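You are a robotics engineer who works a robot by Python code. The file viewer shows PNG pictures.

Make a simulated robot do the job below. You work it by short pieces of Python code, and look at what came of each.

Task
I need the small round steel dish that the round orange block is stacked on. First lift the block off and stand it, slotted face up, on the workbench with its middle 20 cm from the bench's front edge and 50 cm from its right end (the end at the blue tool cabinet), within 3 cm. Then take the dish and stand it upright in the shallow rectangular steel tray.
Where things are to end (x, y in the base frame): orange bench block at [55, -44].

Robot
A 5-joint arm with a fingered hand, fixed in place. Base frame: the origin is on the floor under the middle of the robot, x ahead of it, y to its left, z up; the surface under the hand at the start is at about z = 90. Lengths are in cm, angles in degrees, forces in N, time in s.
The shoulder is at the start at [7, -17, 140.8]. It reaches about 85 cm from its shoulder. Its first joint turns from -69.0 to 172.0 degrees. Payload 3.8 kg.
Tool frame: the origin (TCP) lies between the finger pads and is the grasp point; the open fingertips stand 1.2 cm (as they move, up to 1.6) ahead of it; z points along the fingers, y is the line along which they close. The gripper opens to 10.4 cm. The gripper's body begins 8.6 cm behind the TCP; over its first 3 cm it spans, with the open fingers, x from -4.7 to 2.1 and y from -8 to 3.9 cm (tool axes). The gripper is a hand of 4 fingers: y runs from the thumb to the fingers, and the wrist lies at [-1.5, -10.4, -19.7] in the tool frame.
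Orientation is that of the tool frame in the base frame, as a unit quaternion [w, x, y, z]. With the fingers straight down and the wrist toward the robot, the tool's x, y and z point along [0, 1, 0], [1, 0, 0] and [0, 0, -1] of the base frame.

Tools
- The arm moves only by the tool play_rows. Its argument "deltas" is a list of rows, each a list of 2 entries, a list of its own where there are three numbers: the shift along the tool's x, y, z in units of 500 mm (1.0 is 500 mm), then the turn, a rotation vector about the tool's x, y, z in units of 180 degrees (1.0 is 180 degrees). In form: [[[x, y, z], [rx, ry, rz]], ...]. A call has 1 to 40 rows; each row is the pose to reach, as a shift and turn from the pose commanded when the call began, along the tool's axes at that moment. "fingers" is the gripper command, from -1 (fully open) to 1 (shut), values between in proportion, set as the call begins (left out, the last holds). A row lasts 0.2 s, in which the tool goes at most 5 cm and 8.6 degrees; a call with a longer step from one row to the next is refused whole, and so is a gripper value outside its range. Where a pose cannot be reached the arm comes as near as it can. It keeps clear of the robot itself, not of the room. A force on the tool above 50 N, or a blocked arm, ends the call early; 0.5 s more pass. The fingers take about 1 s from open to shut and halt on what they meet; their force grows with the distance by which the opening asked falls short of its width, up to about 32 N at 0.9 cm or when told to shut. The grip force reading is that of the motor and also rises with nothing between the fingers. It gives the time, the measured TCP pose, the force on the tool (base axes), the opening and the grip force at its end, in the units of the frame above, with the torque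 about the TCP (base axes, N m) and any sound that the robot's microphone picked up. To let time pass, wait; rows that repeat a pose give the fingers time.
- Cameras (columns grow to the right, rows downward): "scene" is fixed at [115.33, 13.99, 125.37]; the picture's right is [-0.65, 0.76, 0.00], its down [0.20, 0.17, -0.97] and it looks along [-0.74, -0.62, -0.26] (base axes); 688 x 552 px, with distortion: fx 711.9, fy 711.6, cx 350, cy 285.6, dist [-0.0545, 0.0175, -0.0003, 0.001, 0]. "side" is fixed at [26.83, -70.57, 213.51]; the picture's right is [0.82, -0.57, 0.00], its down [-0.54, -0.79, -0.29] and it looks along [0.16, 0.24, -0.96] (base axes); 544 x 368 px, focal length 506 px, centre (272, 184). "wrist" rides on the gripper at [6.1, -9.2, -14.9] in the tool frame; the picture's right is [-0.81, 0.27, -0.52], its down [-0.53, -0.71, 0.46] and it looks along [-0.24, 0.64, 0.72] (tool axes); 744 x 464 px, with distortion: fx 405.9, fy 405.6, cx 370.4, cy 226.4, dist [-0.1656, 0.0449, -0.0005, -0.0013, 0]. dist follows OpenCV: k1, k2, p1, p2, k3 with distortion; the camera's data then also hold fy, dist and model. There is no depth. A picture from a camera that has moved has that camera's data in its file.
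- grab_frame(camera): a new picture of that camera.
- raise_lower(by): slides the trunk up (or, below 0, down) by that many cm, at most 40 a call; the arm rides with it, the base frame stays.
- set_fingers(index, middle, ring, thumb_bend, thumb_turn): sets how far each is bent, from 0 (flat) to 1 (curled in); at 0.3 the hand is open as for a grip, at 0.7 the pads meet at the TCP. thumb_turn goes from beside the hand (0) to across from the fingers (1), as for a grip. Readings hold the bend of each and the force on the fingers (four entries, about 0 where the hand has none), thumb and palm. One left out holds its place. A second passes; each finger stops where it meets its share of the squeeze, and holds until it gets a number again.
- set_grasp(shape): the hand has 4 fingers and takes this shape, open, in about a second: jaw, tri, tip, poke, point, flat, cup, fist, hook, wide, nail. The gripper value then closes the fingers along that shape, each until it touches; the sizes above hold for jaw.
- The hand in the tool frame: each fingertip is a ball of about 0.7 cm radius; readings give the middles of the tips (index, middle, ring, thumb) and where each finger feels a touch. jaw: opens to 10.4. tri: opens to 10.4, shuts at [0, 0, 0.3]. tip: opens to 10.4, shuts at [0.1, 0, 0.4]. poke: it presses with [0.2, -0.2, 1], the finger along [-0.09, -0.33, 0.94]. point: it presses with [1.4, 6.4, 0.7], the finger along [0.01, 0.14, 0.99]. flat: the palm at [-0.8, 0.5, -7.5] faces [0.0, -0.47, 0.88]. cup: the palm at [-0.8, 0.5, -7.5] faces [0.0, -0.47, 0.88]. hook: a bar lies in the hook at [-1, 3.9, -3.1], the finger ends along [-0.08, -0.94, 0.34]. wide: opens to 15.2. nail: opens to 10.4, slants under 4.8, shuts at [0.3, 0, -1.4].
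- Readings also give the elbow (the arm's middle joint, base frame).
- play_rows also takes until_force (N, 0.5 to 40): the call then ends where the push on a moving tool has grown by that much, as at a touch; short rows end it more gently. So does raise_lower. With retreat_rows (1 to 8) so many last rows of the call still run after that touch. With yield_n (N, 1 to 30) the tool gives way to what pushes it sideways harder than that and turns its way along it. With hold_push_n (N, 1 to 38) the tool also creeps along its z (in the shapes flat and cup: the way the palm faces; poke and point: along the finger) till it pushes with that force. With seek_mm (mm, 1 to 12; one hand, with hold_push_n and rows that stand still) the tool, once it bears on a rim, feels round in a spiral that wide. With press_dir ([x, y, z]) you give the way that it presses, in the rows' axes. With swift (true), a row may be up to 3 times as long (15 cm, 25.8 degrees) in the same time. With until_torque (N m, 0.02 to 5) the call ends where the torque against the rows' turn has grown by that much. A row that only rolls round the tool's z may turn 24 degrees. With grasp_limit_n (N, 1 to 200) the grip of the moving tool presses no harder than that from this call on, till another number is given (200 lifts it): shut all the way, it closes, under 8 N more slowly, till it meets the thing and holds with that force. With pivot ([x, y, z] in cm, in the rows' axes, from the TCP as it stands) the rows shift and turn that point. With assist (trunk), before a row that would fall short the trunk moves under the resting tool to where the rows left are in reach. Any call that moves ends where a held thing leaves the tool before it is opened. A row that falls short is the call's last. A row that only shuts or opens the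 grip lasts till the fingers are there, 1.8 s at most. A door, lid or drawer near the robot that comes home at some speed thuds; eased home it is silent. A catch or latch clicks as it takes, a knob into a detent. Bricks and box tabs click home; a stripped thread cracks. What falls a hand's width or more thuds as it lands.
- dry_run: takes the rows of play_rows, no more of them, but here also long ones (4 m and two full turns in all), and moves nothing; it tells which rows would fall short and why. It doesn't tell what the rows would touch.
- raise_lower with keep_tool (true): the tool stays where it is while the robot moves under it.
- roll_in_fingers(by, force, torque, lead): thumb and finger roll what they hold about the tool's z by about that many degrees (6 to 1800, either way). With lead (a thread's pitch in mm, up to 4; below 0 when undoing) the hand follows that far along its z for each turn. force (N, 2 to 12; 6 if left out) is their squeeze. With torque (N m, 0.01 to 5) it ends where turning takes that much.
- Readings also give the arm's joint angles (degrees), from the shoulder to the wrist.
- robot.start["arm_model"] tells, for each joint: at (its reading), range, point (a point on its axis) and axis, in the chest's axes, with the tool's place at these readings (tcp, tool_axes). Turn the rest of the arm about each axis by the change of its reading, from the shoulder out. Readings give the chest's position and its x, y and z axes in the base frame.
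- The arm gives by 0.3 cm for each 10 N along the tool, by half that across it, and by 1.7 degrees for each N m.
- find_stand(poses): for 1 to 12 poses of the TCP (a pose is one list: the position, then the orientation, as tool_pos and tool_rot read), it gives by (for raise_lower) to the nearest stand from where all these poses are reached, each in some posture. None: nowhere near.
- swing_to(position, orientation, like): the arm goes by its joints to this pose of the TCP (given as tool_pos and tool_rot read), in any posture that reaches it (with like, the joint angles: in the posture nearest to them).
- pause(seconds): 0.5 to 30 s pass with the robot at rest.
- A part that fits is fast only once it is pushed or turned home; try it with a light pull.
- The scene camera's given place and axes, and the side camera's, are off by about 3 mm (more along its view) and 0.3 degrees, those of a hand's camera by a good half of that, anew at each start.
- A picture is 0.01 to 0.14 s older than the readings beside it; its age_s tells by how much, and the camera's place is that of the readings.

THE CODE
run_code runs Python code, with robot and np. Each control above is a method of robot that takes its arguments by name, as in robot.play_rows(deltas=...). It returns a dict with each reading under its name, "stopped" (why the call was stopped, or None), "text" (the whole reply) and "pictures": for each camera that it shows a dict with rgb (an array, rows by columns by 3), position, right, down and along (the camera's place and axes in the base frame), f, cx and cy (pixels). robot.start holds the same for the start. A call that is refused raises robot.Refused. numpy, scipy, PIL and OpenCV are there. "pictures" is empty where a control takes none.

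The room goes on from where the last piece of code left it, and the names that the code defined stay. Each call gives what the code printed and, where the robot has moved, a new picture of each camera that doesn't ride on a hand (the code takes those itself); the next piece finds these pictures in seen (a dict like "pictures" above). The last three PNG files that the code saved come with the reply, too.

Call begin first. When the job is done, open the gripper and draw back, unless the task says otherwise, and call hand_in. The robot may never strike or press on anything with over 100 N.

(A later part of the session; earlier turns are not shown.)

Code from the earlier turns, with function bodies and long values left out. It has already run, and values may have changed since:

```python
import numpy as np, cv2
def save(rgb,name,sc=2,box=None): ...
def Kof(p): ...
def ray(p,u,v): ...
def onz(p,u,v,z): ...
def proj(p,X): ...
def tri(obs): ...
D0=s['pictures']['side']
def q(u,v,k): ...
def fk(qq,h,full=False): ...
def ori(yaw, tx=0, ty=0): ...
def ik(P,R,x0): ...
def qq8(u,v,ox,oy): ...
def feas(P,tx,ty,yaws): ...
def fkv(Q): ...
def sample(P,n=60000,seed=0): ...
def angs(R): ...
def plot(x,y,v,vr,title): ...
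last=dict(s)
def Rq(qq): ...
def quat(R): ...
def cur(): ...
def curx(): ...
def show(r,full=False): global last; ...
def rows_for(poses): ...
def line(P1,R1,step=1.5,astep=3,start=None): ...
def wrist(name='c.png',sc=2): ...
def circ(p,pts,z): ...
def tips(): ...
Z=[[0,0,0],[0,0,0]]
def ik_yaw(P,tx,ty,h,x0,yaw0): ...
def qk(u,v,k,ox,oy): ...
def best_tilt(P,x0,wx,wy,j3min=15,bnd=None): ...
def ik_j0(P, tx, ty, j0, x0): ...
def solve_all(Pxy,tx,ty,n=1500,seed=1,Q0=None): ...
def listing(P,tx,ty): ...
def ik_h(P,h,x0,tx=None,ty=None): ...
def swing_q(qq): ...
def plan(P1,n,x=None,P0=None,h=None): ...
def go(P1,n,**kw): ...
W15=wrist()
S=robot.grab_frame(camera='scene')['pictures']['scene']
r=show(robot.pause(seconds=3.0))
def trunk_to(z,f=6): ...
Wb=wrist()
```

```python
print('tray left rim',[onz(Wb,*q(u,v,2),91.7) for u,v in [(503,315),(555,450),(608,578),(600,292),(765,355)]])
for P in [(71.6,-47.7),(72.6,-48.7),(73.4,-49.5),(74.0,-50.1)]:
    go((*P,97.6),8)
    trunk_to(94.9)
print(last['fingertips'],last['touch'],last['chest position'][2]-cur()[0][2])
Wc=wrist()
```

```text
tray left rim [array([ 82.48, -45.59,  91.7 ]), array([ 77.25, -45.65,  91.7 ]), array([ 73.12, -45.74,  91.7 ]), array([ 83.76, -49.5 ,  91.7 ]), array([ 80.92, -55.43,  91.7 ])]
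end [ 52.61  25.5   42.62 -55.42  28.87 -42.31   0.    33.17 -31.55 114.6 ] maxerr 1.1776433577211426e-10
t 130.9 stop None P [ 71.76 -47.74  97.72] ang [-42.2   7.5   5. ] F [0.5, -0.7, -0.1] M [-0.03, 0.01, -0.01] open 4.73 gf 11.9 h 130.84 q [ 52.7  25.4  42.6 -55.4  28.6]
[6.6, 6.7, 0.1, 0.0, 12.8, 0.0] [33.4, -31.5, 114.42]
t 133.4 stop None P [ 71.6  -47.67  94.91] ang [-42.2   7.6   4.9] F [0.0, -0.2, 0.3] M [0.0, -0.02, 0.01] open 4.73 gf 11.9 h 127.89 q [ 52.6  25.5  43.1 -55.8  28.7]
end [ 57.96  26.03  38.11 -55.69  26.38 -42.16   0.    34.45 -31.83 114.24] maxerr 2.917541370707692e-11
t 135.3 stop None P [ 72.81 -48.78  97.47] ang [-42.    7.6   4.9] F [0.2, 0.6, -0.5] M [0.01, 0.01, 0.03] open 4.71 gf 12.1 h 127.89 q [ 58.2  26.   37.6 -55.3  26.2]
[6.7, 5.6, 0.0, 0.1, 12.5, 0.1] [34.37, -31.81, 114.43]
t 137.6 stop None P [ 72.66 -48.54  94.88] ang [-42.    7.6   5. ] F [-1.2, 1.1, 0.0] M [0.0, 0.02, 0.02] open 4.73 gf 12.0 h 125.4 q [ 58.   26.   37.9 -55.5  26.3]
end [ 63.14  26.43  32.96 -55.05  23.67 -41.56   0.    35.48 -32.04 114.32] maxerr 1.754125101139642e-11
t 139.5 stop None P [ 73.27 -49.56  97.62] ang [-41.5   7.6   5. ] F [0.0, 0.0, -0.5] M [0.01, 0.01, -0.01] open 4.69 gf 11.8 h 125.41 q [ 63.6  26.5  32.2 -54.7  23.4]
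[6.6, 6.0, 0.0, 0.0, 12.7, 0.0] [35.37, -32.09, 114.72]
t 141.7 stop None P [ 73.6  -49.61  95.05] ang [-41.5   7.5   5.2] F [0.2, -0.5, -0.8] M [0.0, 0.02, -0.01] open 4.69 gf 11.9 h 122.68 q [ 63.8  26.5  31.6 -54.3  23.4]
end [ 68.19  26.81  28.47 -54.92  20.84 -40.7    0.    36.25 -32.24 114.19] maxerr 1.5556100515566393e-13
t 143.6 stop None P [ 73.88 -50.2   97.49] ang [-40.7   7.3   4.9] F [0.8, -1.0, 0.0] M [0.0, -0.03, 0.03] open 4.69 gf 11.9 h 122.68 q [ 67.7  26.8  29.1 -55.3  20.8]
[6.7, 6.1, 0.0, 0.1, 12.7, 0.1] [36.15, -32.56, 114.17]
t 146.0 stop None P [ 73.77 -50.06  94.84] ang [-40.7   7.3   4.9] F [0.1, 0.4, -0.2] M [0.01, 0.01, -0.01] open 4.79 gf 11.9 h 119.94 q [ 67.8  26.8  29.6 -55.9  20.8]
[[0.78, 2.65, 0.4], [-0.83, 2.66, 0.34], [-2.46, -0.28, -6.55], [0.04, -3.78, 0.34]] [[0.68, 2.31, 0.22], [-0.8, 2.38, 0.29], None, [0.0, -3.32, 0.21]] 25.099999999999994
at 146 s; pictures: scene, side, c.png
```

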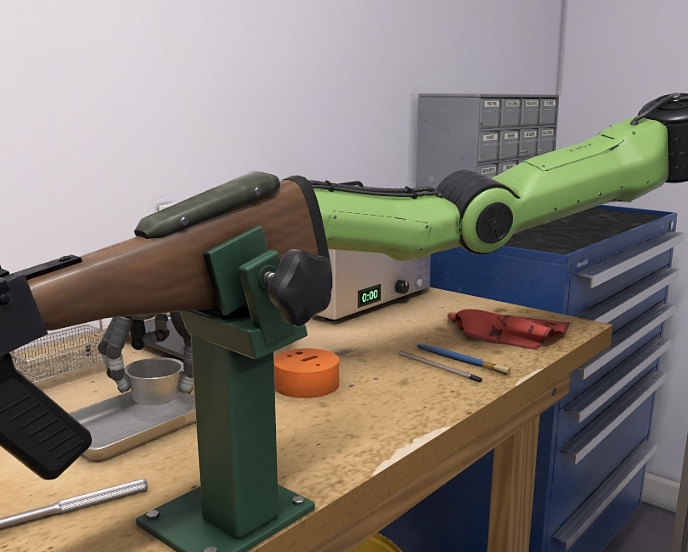

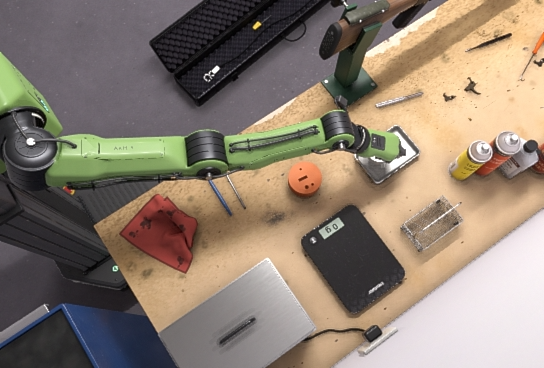

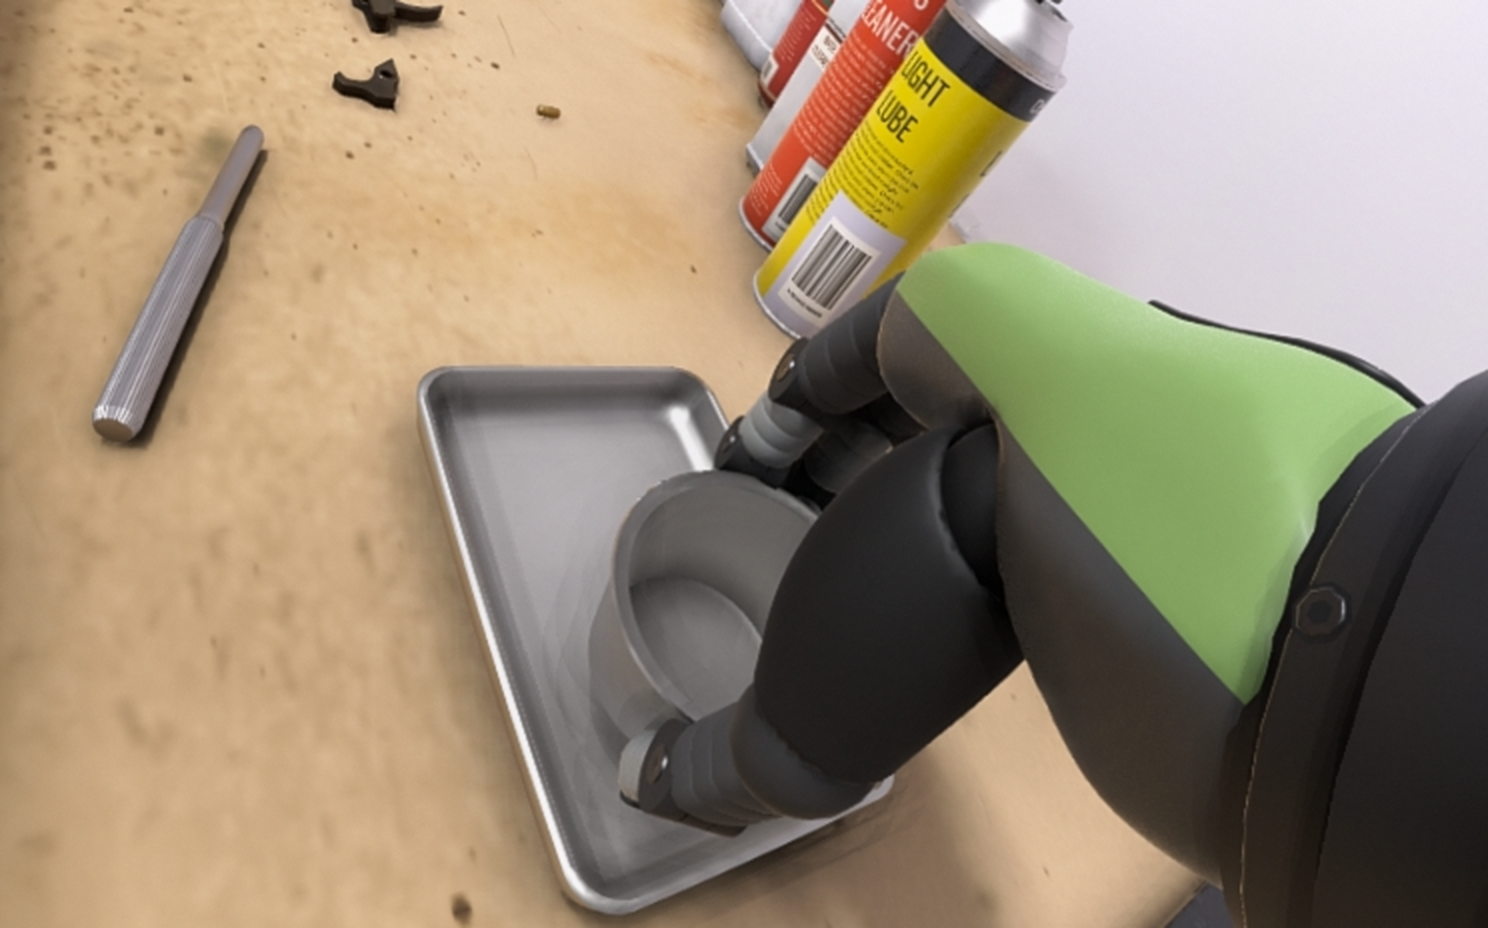

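```python
print('rim',[onz(Wc,*q(u,v,2),91.7) for u,v in [(424,400),(487,630),(560,880),(560,368),(722,420),(650,900),(760,855),(885,787)]])
go((74.55,-50.7,98.0),8)
trunk_to(93.0,3)
print(tips(),last['finger forces'])
Wd=wrist()
S=robot.grab_frame(camera='scene')['pictures']['scene'];save(S['rgb'],'a.png',7,(60,330,220,470))
```

```text
rim [array([ 82.6 , -45.83,  91.7 ]), array([ 75.73, -45.83,  91.7 ]), array([ 69.93, -45.73,  91.7 ]), array([ 83.82, -50.27,  91.7 ]), array([ 81.66, -55.47,  91.7 ]), array([ 68.89, -47.48,  91.7 ]), array([ 68.86, -50.51,  91.7 ]), array([ 69.14, -55.04,  91.7 ])]
end [ 75.15  27.25  21.06 -53.46  16.66 -39.     0.    36.95 -32.48 115.09] maxerr 9.644199455533839e-11
t 147.9 stop None P [ 74.47 -50.79  98.09] ang [-39.    7.8   4.9] F [-1.1, 0.7, -0.2] M [0.0, -0.01, -0.02] open 4.73 gf 12.3 h 119.94 q [ 74.5  27.3  22.5 -54.   17. ]
[6.6, 6.2, 0.1, 0.0, 12.6, 0.1] [36.8, -32.55, 114.98]
t 151.5 stop None P [ 74.54 -50.76  93.01] ang [-39.    7.8   4.9] F [-0.5, 0.2, -0.4] M [-0.02, 0.01, -0.02] open 4.72 gf 12.1 h 115.17 q [ 74.4  27.2  22.2 -53.6  17.1]
[[ 77.13 -51.81  93.04]
 [ 76.21 -53.19  92.9 ]
 [ 71.76 -52.39  99.23]
 [ 71.68 -48.41  92.19]] [6.9, 6.0, 0.0, 0.1, 12.8, 0.0]
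at 152 s; pictures: scene, side, c.png, a.png
```

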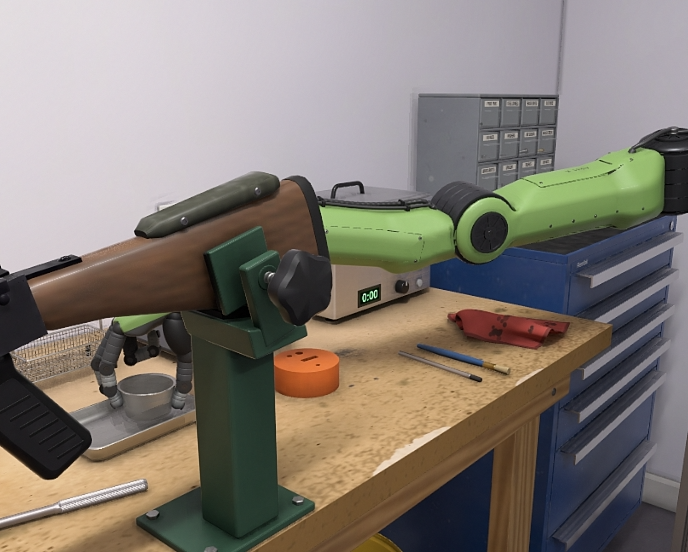

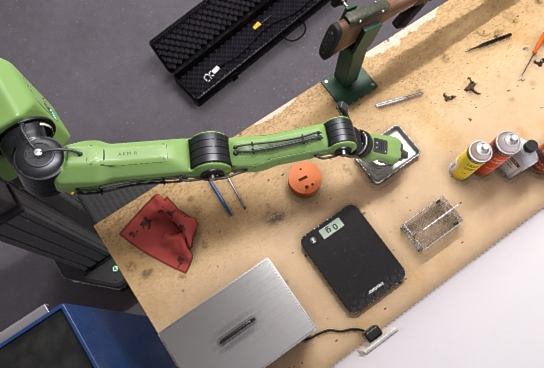

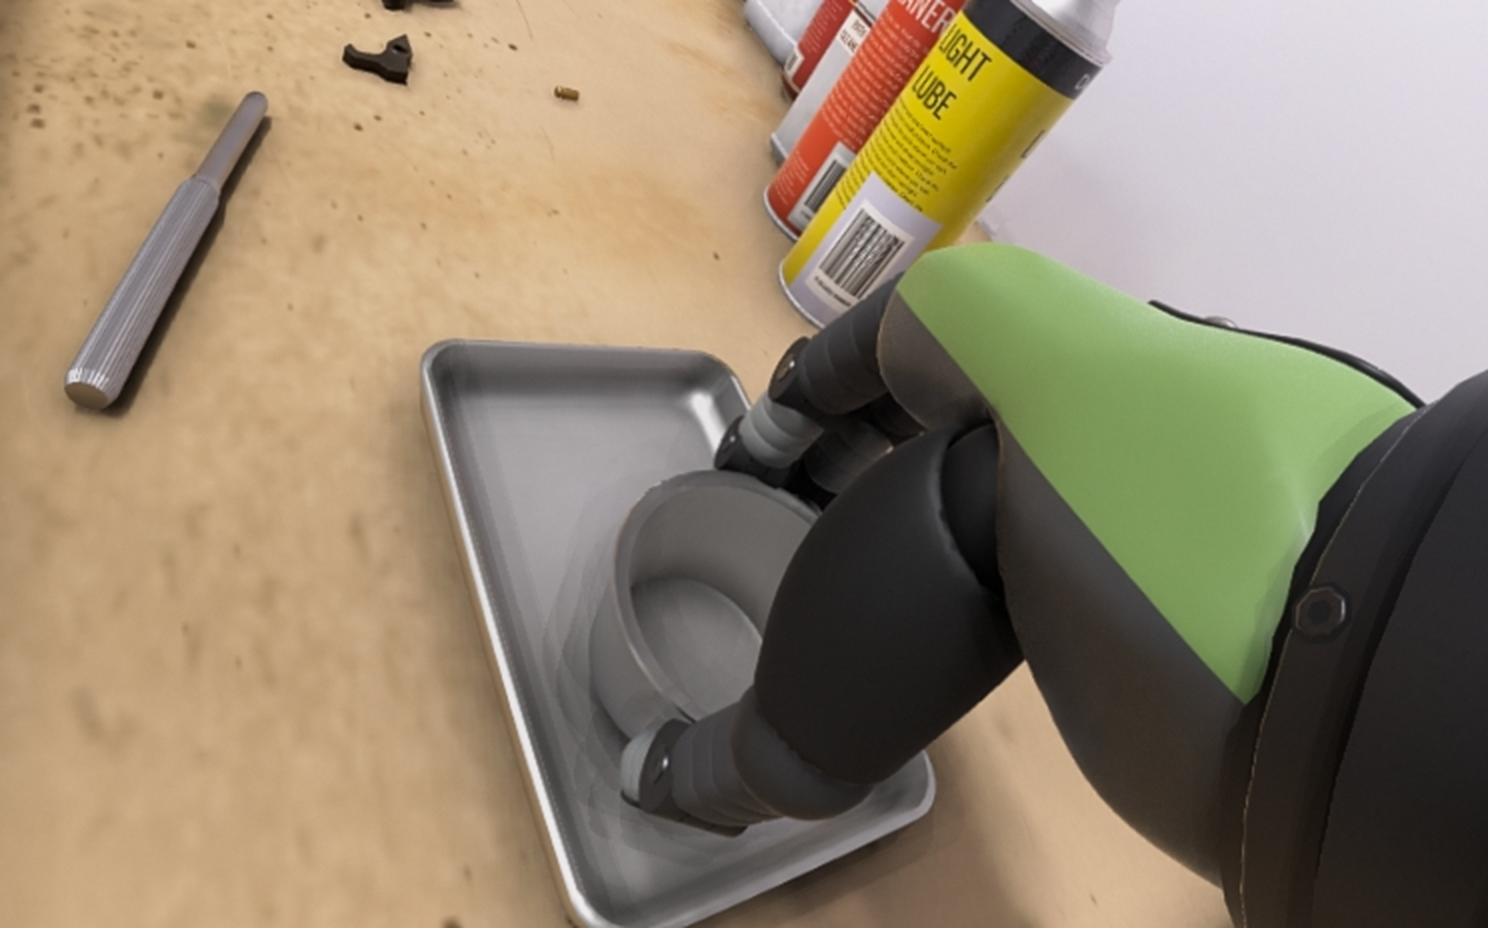

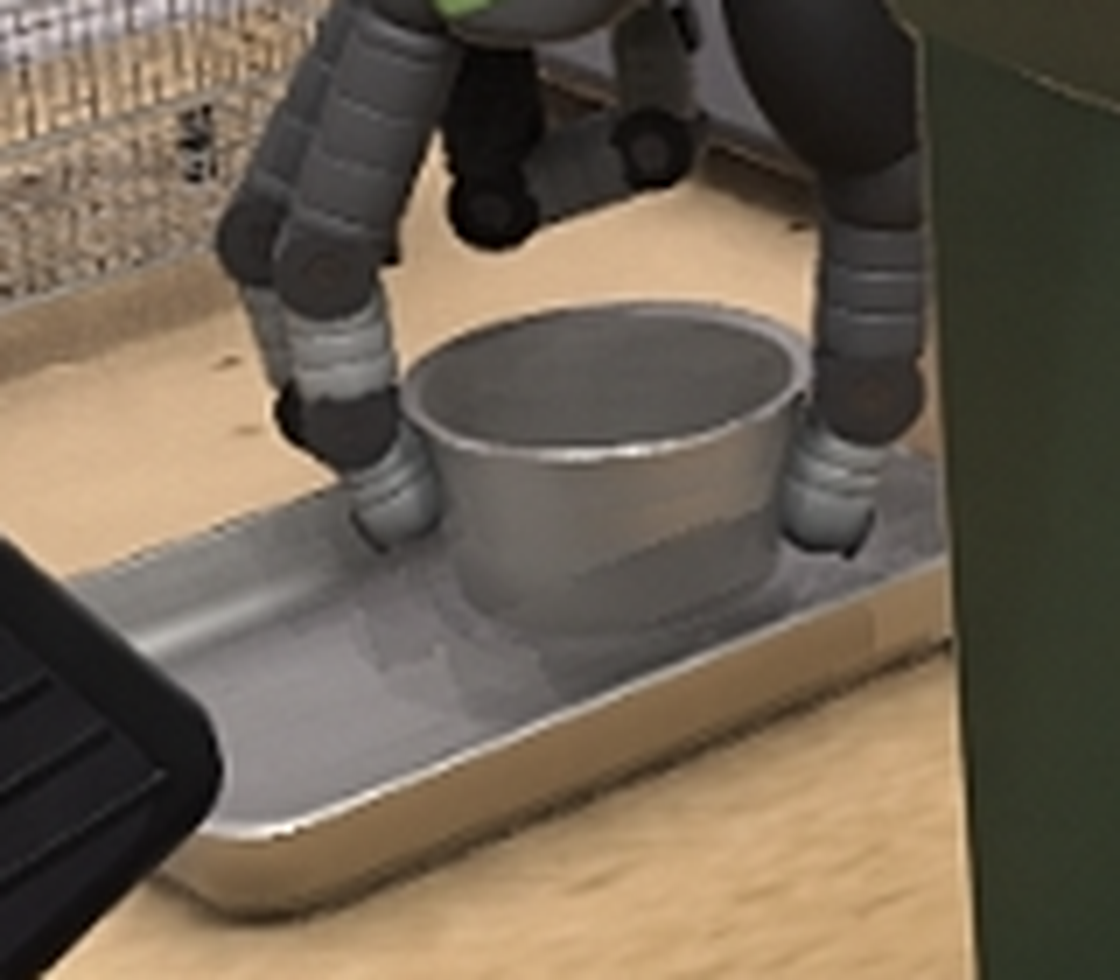

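```python
for i in range(5):
    r=show(robot.raise_lower(by=-0.35,until_force=2.5))
    st=r['stopped']
    r=show(robot.pause(seconds=0.5));print(r.get('mean force'))
    if st or r['mean force'][2]>0.7 or r['tool_pos'][2]<92.0: break
print(tips(),last['finger forces'])
Wd=wrist()
S=robot.grab_frame(camera='scene')['pictures']['scene'];save(S['rgb'],'a.png',7,(60,330,220,470))
```

```text
t 152.3 stop None P [ 74.57 -50.61  92.75] ang [-39.    7.8   4.9] F [1.0, -0.1, -0.9] M [-0.03, -0.03, 0.03] open 4.72 gf 11.9 h 114.85 q [ 74.5  27.3  21.9 -53.4  17. ]
t 152.8 stop None P [ 74.57 -50.62  92.79] ang [-39.    7.8   4.9] F [1.0, -0.3, -0.7] M [0.02, -0.01, -0.01] open 4.72 gf 12.6 h 114.86 q [ 74.5  27.3  21.9 -53.4  17. ]
[0.09, -0.16, -0.5]
t 153.9 stop the force on the tool changed by as much as was asked; the commanded pose is now the measured one P [ 74.52 -50.69  92.51] ang [-39.    7.8   4.9] F [-0.3, -0.5, 0.8] M [0.05, 0.0, -0.01] open 4.72 gf 12.2 h 114.52 q [ 74.5  27.2  22.  -53.5  17. ]
t 154.4 stop None P [ 74.52 -50.7   92.51] ang [-39.    7.8   4.9] F [-0.6, -1.6, 1.3] M [-0.03, 0.02, -0.04] open 4.72 gf 12.1 h 114.52 q [ 74.5  27.3  22.  -53.5  17. ]
[-0.31, -0.12, 0.98]
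[[ 77.11 -51.75  92.54]
 [ 76.19 -53.13  92.4 ]
 [ 71.74 -52.33  98.73]
 [ 71.56 -48.4   91.7 ]] [6.6, 6.2, 0.1, 0.1, 12.3, 0.0]
at 154 s; pictures: scene, side, c.png, a.png
```

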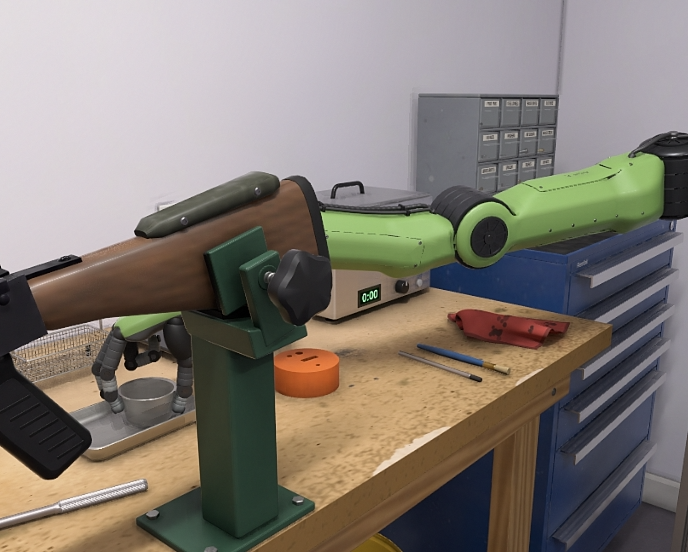

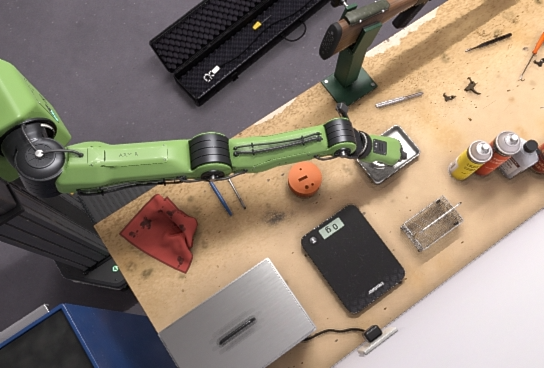

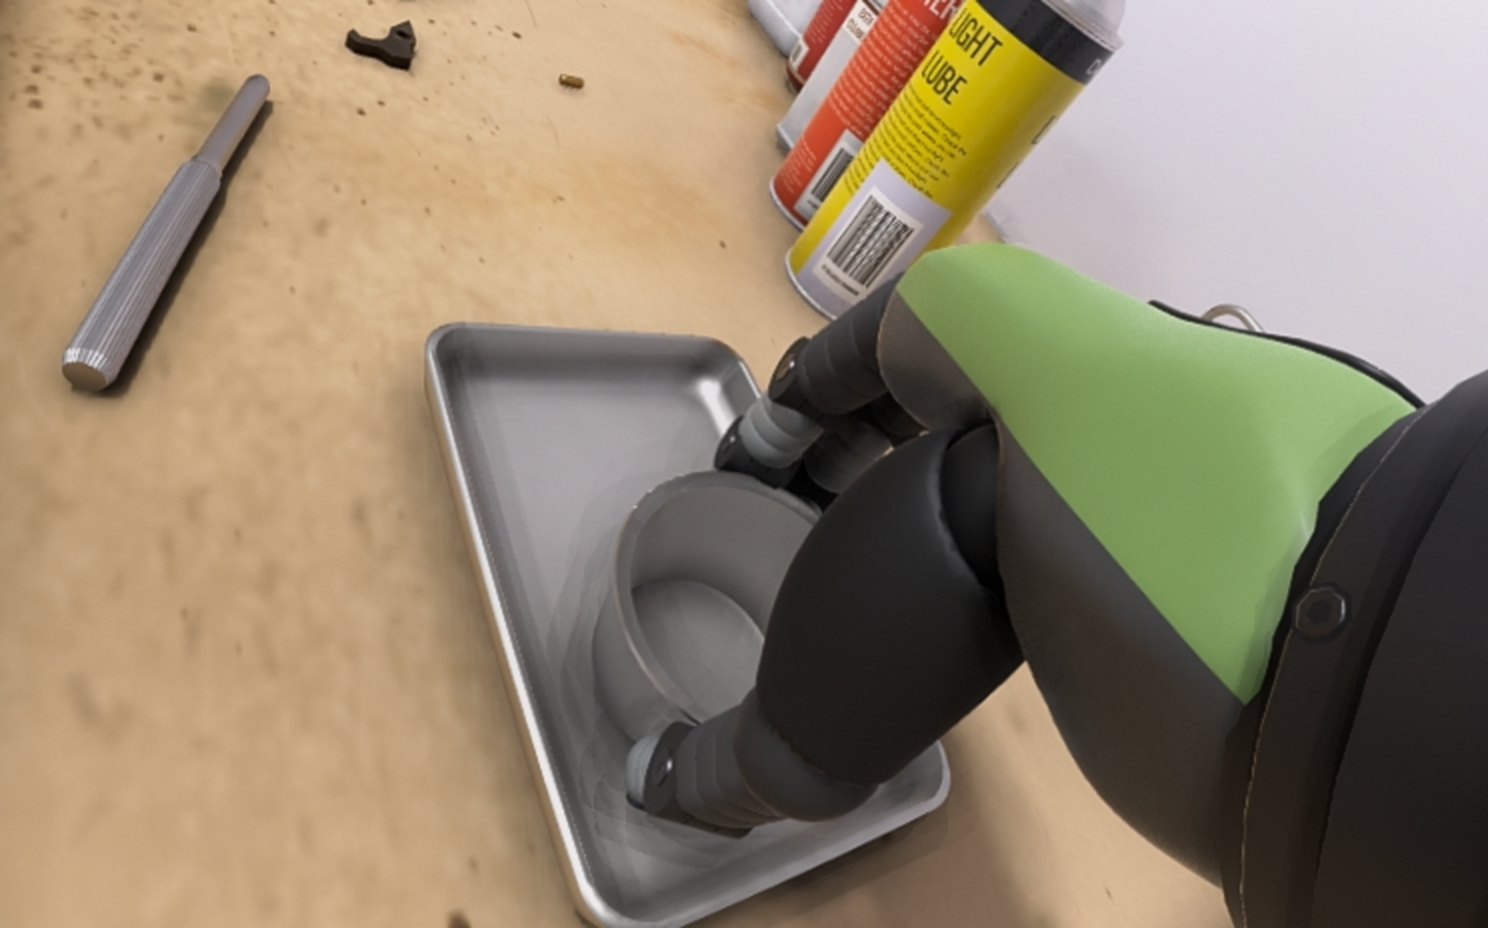

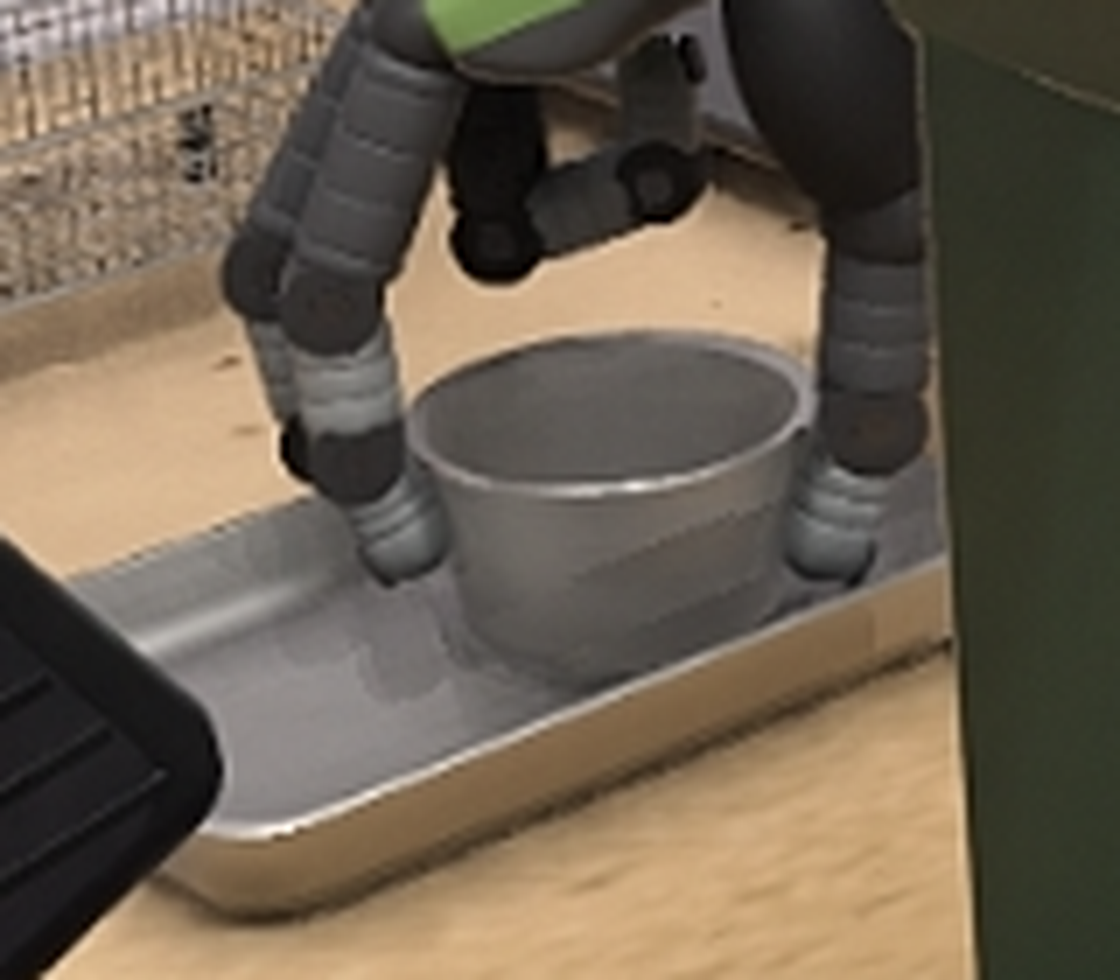

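```python
r=show(robot.play_rows(deltas=[Z]*3,fingers=1,grasp_limit_n=3))
r=show(robot.play_rows(deltas=[Z]*4,fingers=-0.25));print(r['finger forces'],r['fingertips'])
r=show(robot.play_rows(deltas=[Z]*4,fingers=-0.65));print(r['finger forces'],r['fingertips']);print(tips())
We=wrist()
S=robot.grab_frame(camera='scene')['pictures']['scene'];save(S['rgb'],'a.png',7,(60,330,220,470))
```

```text
t 155.5 stop None P [ 74.52 -50.72  92.48] ang [-39.    7.8   4.9] F [-0.2, 0.9, 0.4] M [-0.03, 0.02, 0.01] open 4.87 gf 3.5 h 114.51 q [ 74.5  27.3  22.  -53.5  17. ]
t 157.3 stop None P [ 74.53 -50.71  92.48] ang [-39.    7.8   4.9] F [-1.2, -0.1, 0.1] M [0.02, -0.04, -0.01] open 6.53 gf 0.0 h 114.52 q [ 74.5  27.2  22.  -53.5  17. ]
[0.0, 0.0, 0.0, 0.0, 0.0, 0.1] [[0.87, 3.91, 0.46], [-0.83, 4.04, 0.29], [-2.5, -0.71, -5.57], [0.01, -4.14, 0.3]]
t 158.7 stop None P [ 74.53 -50.71  92.48] ang [-39.    7.8   4.9] F [0.0, 0.2, -0.8] M [0.01, 0.01, 0.0] open 8.44 gf 0.0 h 114.52 q [ 74.5  27.3  22.  -53.5  17. ]
[0.0, 0.0, 0.1, 0.0, 0.0, 0.0] [[0.86, 4.9, 0.45], [-0.77, 5.06, 0.24], [-2.5, -0.71, -5.57], [-0.03, -5.03, 0.31]]
[[ 78.91 -53.1   92.78]
 [ 77.99 -54.47  92.87]
 [ 71.55 -52.12  97.67]
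 [ 70.69 -47.61  91.49]]
at 159 s; pictures: scene, side, c.png, a.png
```

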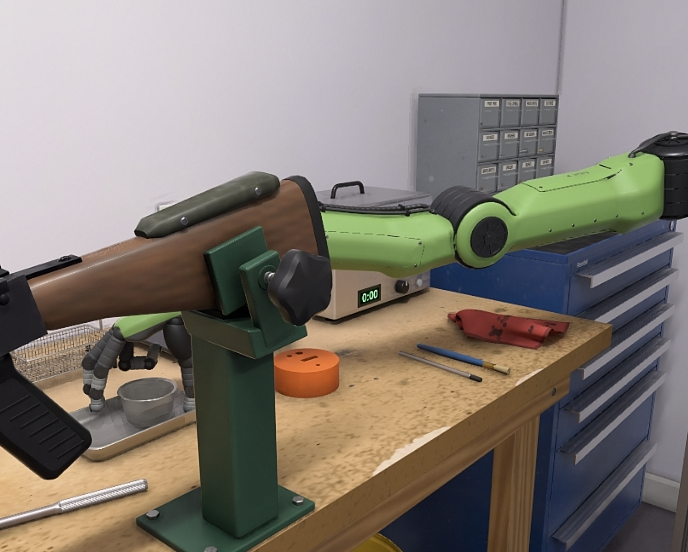

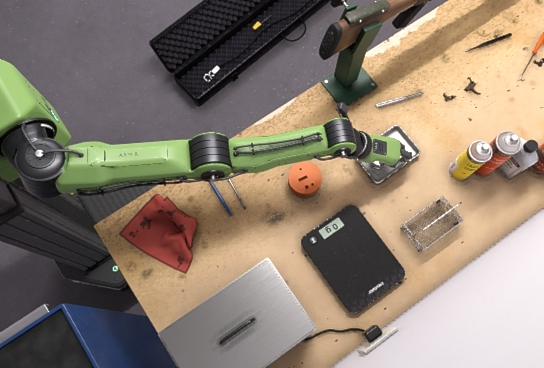

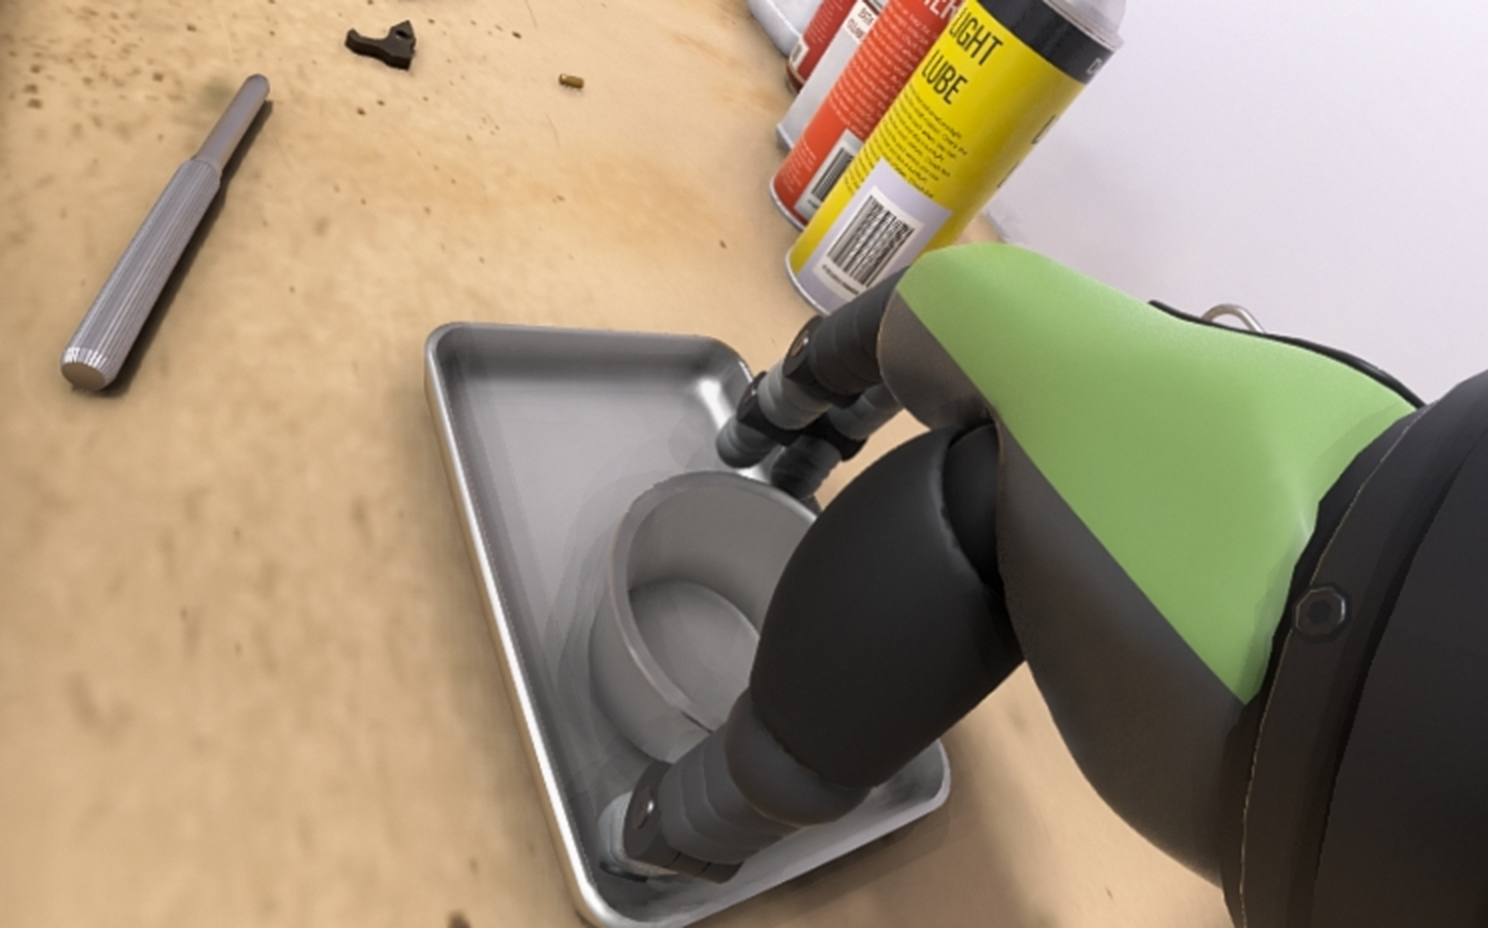

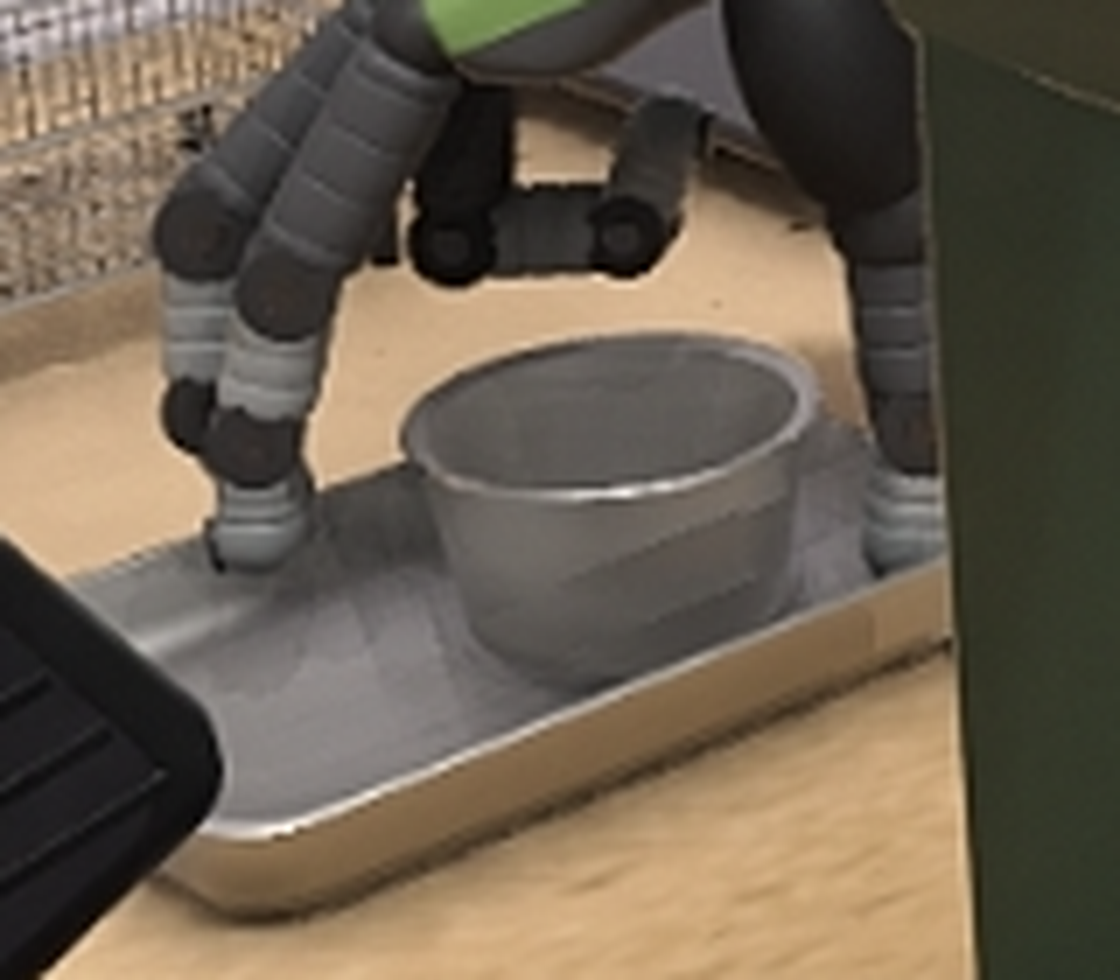

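```python
r=show(robot.raise_lower(by=5,until_force=3))
assert not r['stopped']
r=show(robot.raise_lower(by=22))
r=show(robot.play_rows(deltas=[Z]*3,fingers=-1))
go((66,-45,116),12)
go((52,-38,112),14)
r=show(robot.pause(seconds=1.5))
Wf=wrist()
S=robot.grab_frame(camera='scene')['pictures']['scene'];save(S['rgb'],'a.png',4,(50,320,380,480))
D=robot.grab_frame(camera='side')['pictures']['side'];save(D['rgb'],'b.png',7,(270,110,440,220))
```

```text
t 162.3 stop None P [ 74.63 -50.83  97.23] ang [-39.1   8.    5. ] F [-0.4, -0.3, -0.1] M [-0.05, 0.0, -0.02] open 8.44 gf 0.0 h 119.37 q [ 74.7  27.3  21.7 -53.3  16.9]
t 165.6 stop None P [ 74.69 -50.77 119.32] ang [-39.1   7.9   5. ] F [0.1, -0.5, -0.8] M [-0.01, -0.02, 0.0] open 8.44 gf 0.1 h 141.43 q [ 74.5  27.2  21.8 -53.3  17. ]
t 166.8 stop None P [ 74.56 -50.77 119.38] ang [-39.1   7.9   5. ] F [-0.2, -0.3, 0.6] M [-0.02, 0.0, 0.04] open 10.28 gf 0.1 h 141.43 q [ 74.7  27.3  21.6 -53.2  16.9]
end [ 43.22  28.37  76.42 -82.53  36.53 -47.85   0.    29.64 -33.06 121.71] maxerr 6.690449638521331e-11
t 169.7 stop None P [ 66.19 -45.04 116.01] ang [-47.8   7.6   5.1] F [0.0, -0.4, 0.5] M [0.01, -0.04, 0.06] open 10.28 gf 0.0 h 141.43 q [ 43.4  28.3  76.2 -82.3  36.5]
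[0.0, 0.1, 0.0, 0.1, 0.0, 0.1] [29.86, -33.34, 121.59]
end [  16.47   31.83  115.46 -100.09   53.01  -51.95    0.     18.04  -34.84  114.62] maxerr 7.360885078749347e-10
t 172.9 stop None P [ 51.76 -38.01 112.02] ang [-52.2   7.6   5.2] F [0.3, 0.3, -0.2] M [-0.03, -0.01, 0.01] open 10.28 gf 0.0 h 141.43 q [  16.3   31.9  115.9 -100.3   53.2]
[0.0, 0.0, 0.0, 0.1, 0.1, 0.1] [17.63, -35.12, 114.67]
t 174.4 stop None P [ 51.78 -37.98 112.01] ang [-52.2   7.6   5.2] F [-0.2, 0.3, -0.2] M [0.0, -0.02, 0.02] open 10.28 gf 0.1 h 141.43 q [  16.3   31.8  115.8 -100.3   53.1]
at 174 s; pictures: scene, side, c.png, a.png, b.png
```

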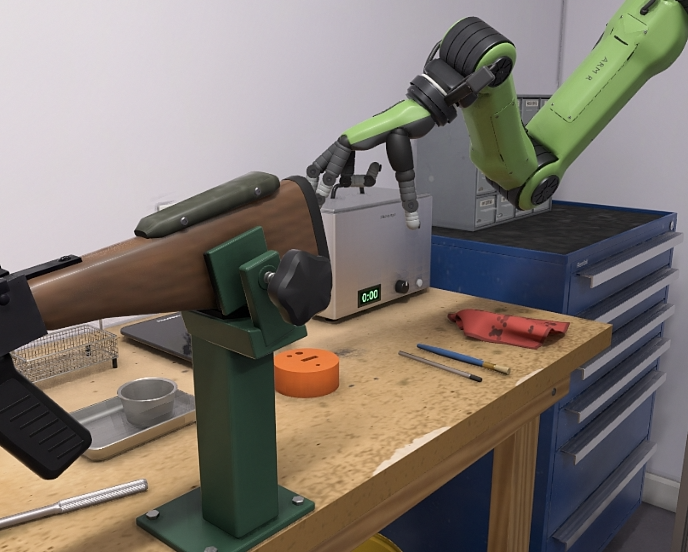

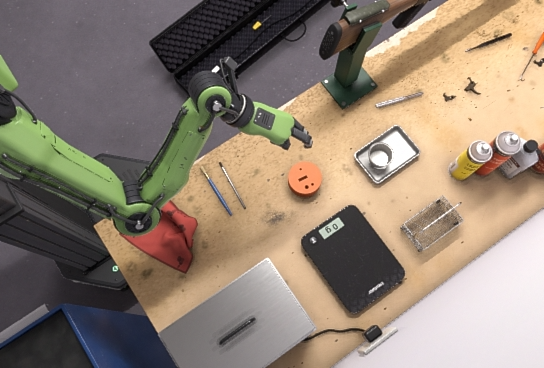

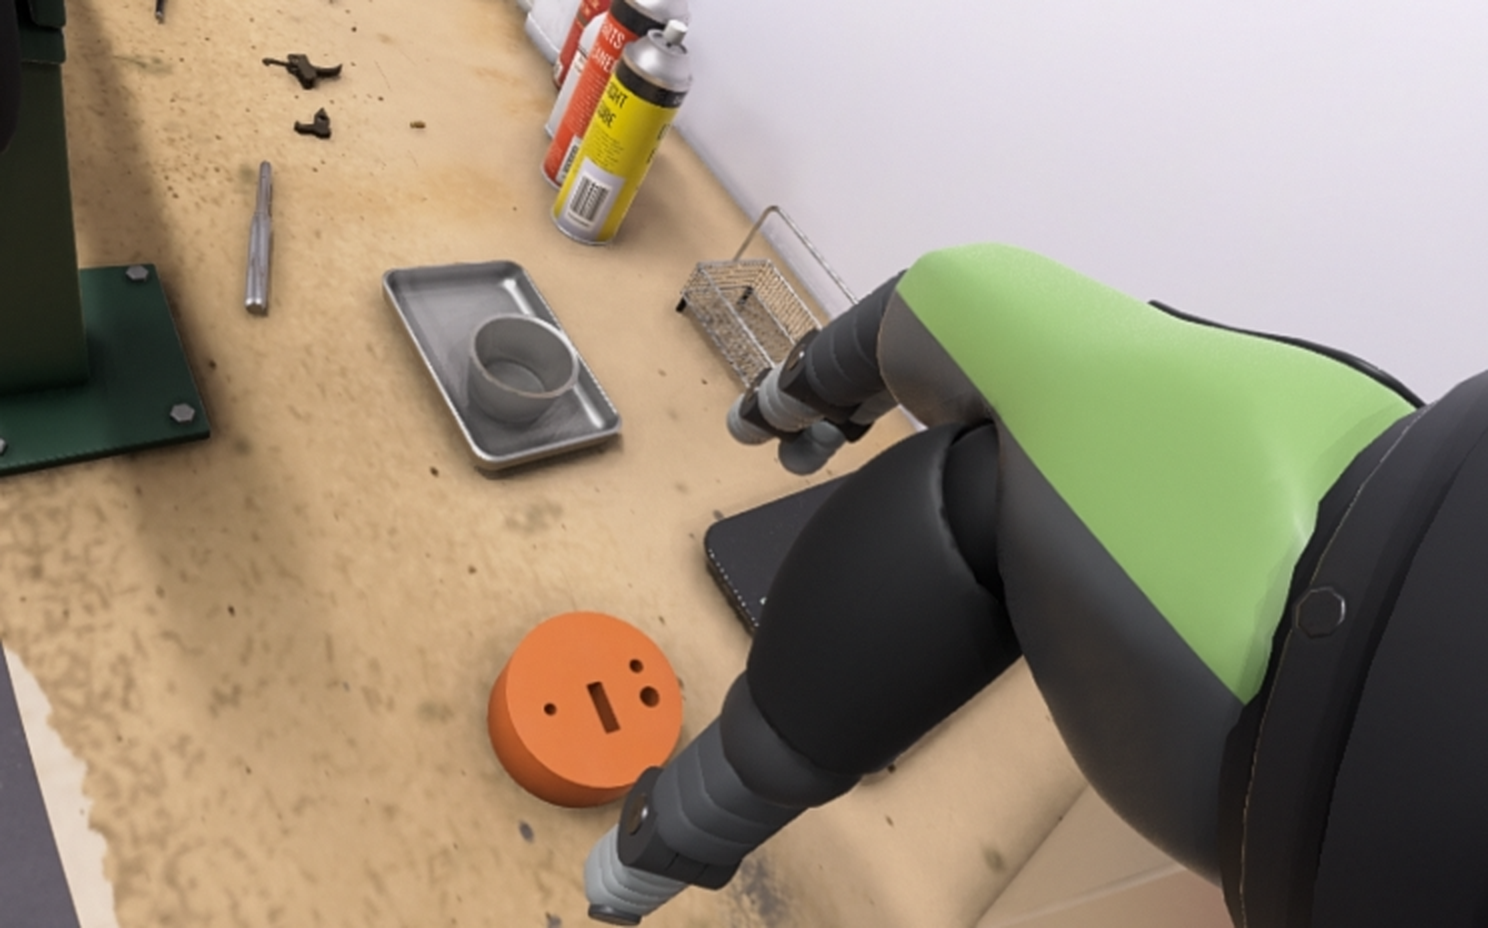

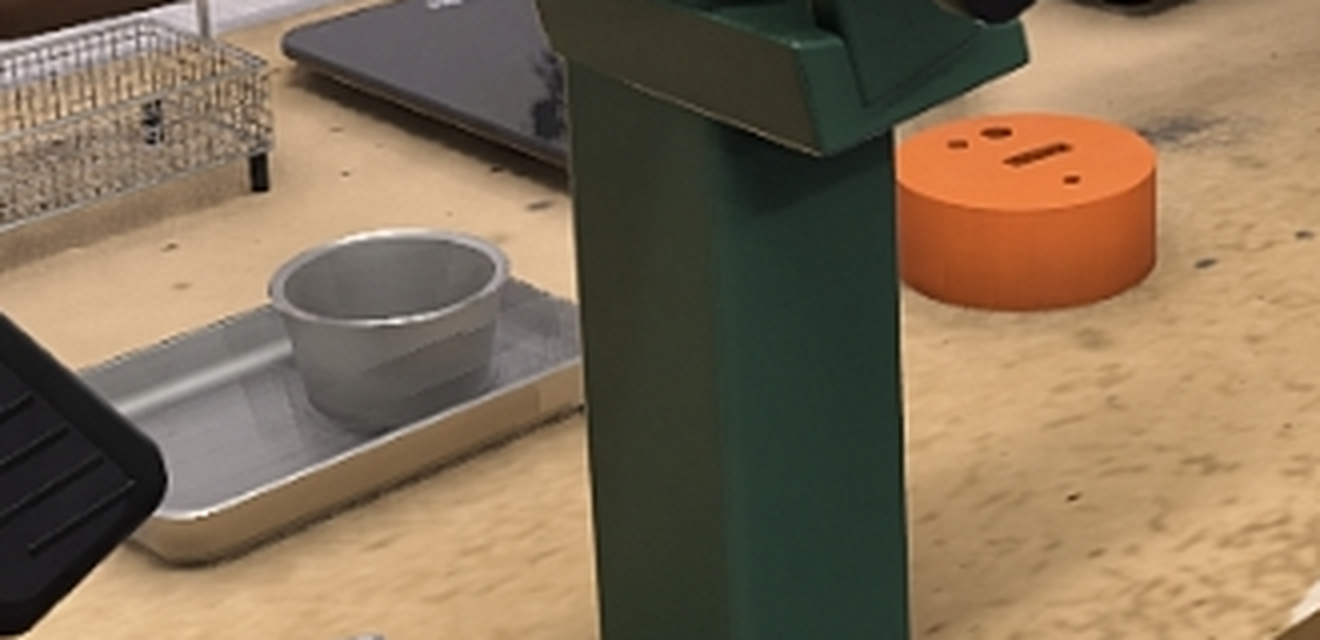

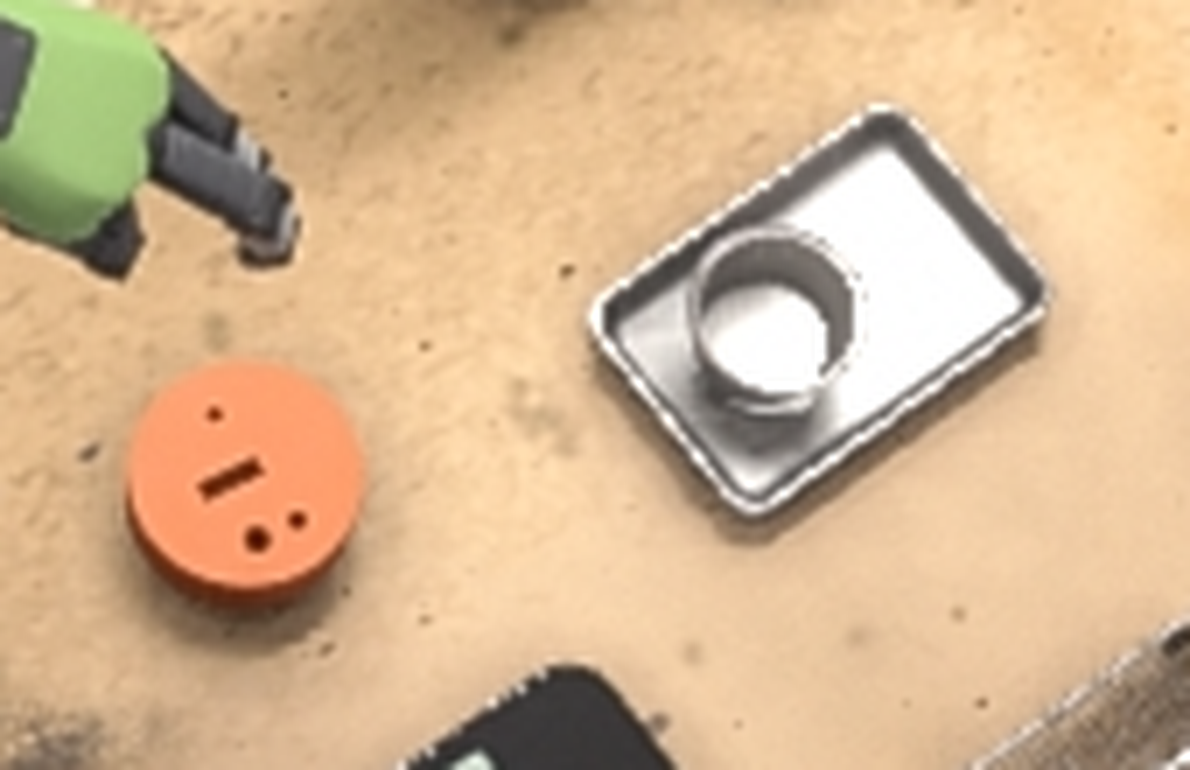

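```python
print('block side',circ(D,[qk(u,v,7,270,110) for u,v in [(128,474),(365,474),(246,358),(246,590),(163,392),(330,392),(163,556),(330,556)]],93.5)[0])
print('block wrist',circ(Wf,[q(u,v,2) for u,v in [(590,612),(506,692),(682,705),(600,788),(530,638),(655,640),(533,760)]],93.5)[0])
print('dish side',circ(D,[qk(u,v,7,270,110) for u,v in [(685,312),(866,312),(775,223),(775,402),(712,249),(839,249)]],93.9)[0])
a=cv2.GaussianBlur(D0['rgb'].astype(np.float32),(0,0),1);b=cv2.GaussianBlur(D['rgb'].astype(np.float32),(0,0),1)
b*=np.median(a)/np.median(b)
save(np.clip(np.abs(a-b)*3,0,255),'a.png',2)
```

```text
block side [ 54.98 -44.05   4.26]
block wrist [ 54.85 -44.21   4.2 ]
dish side [ 74.11 -50.01   3.34]
at 174 s; pictures: a.png
```

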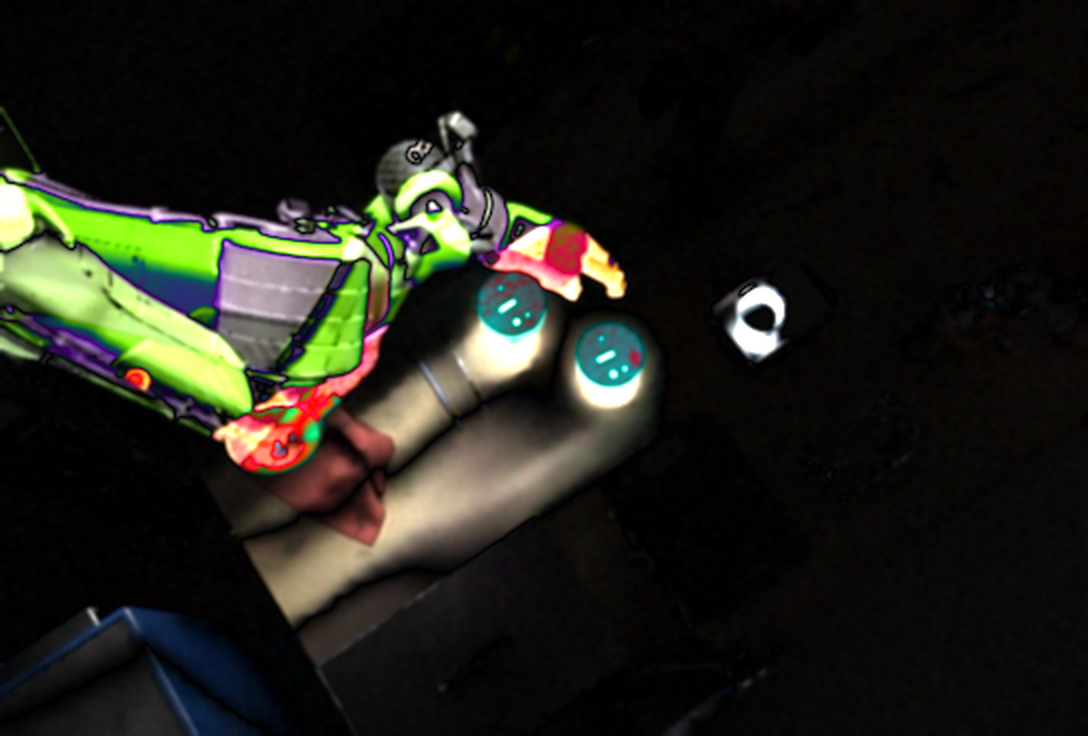

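Request:
hand_in()

```text
Handed in.
```

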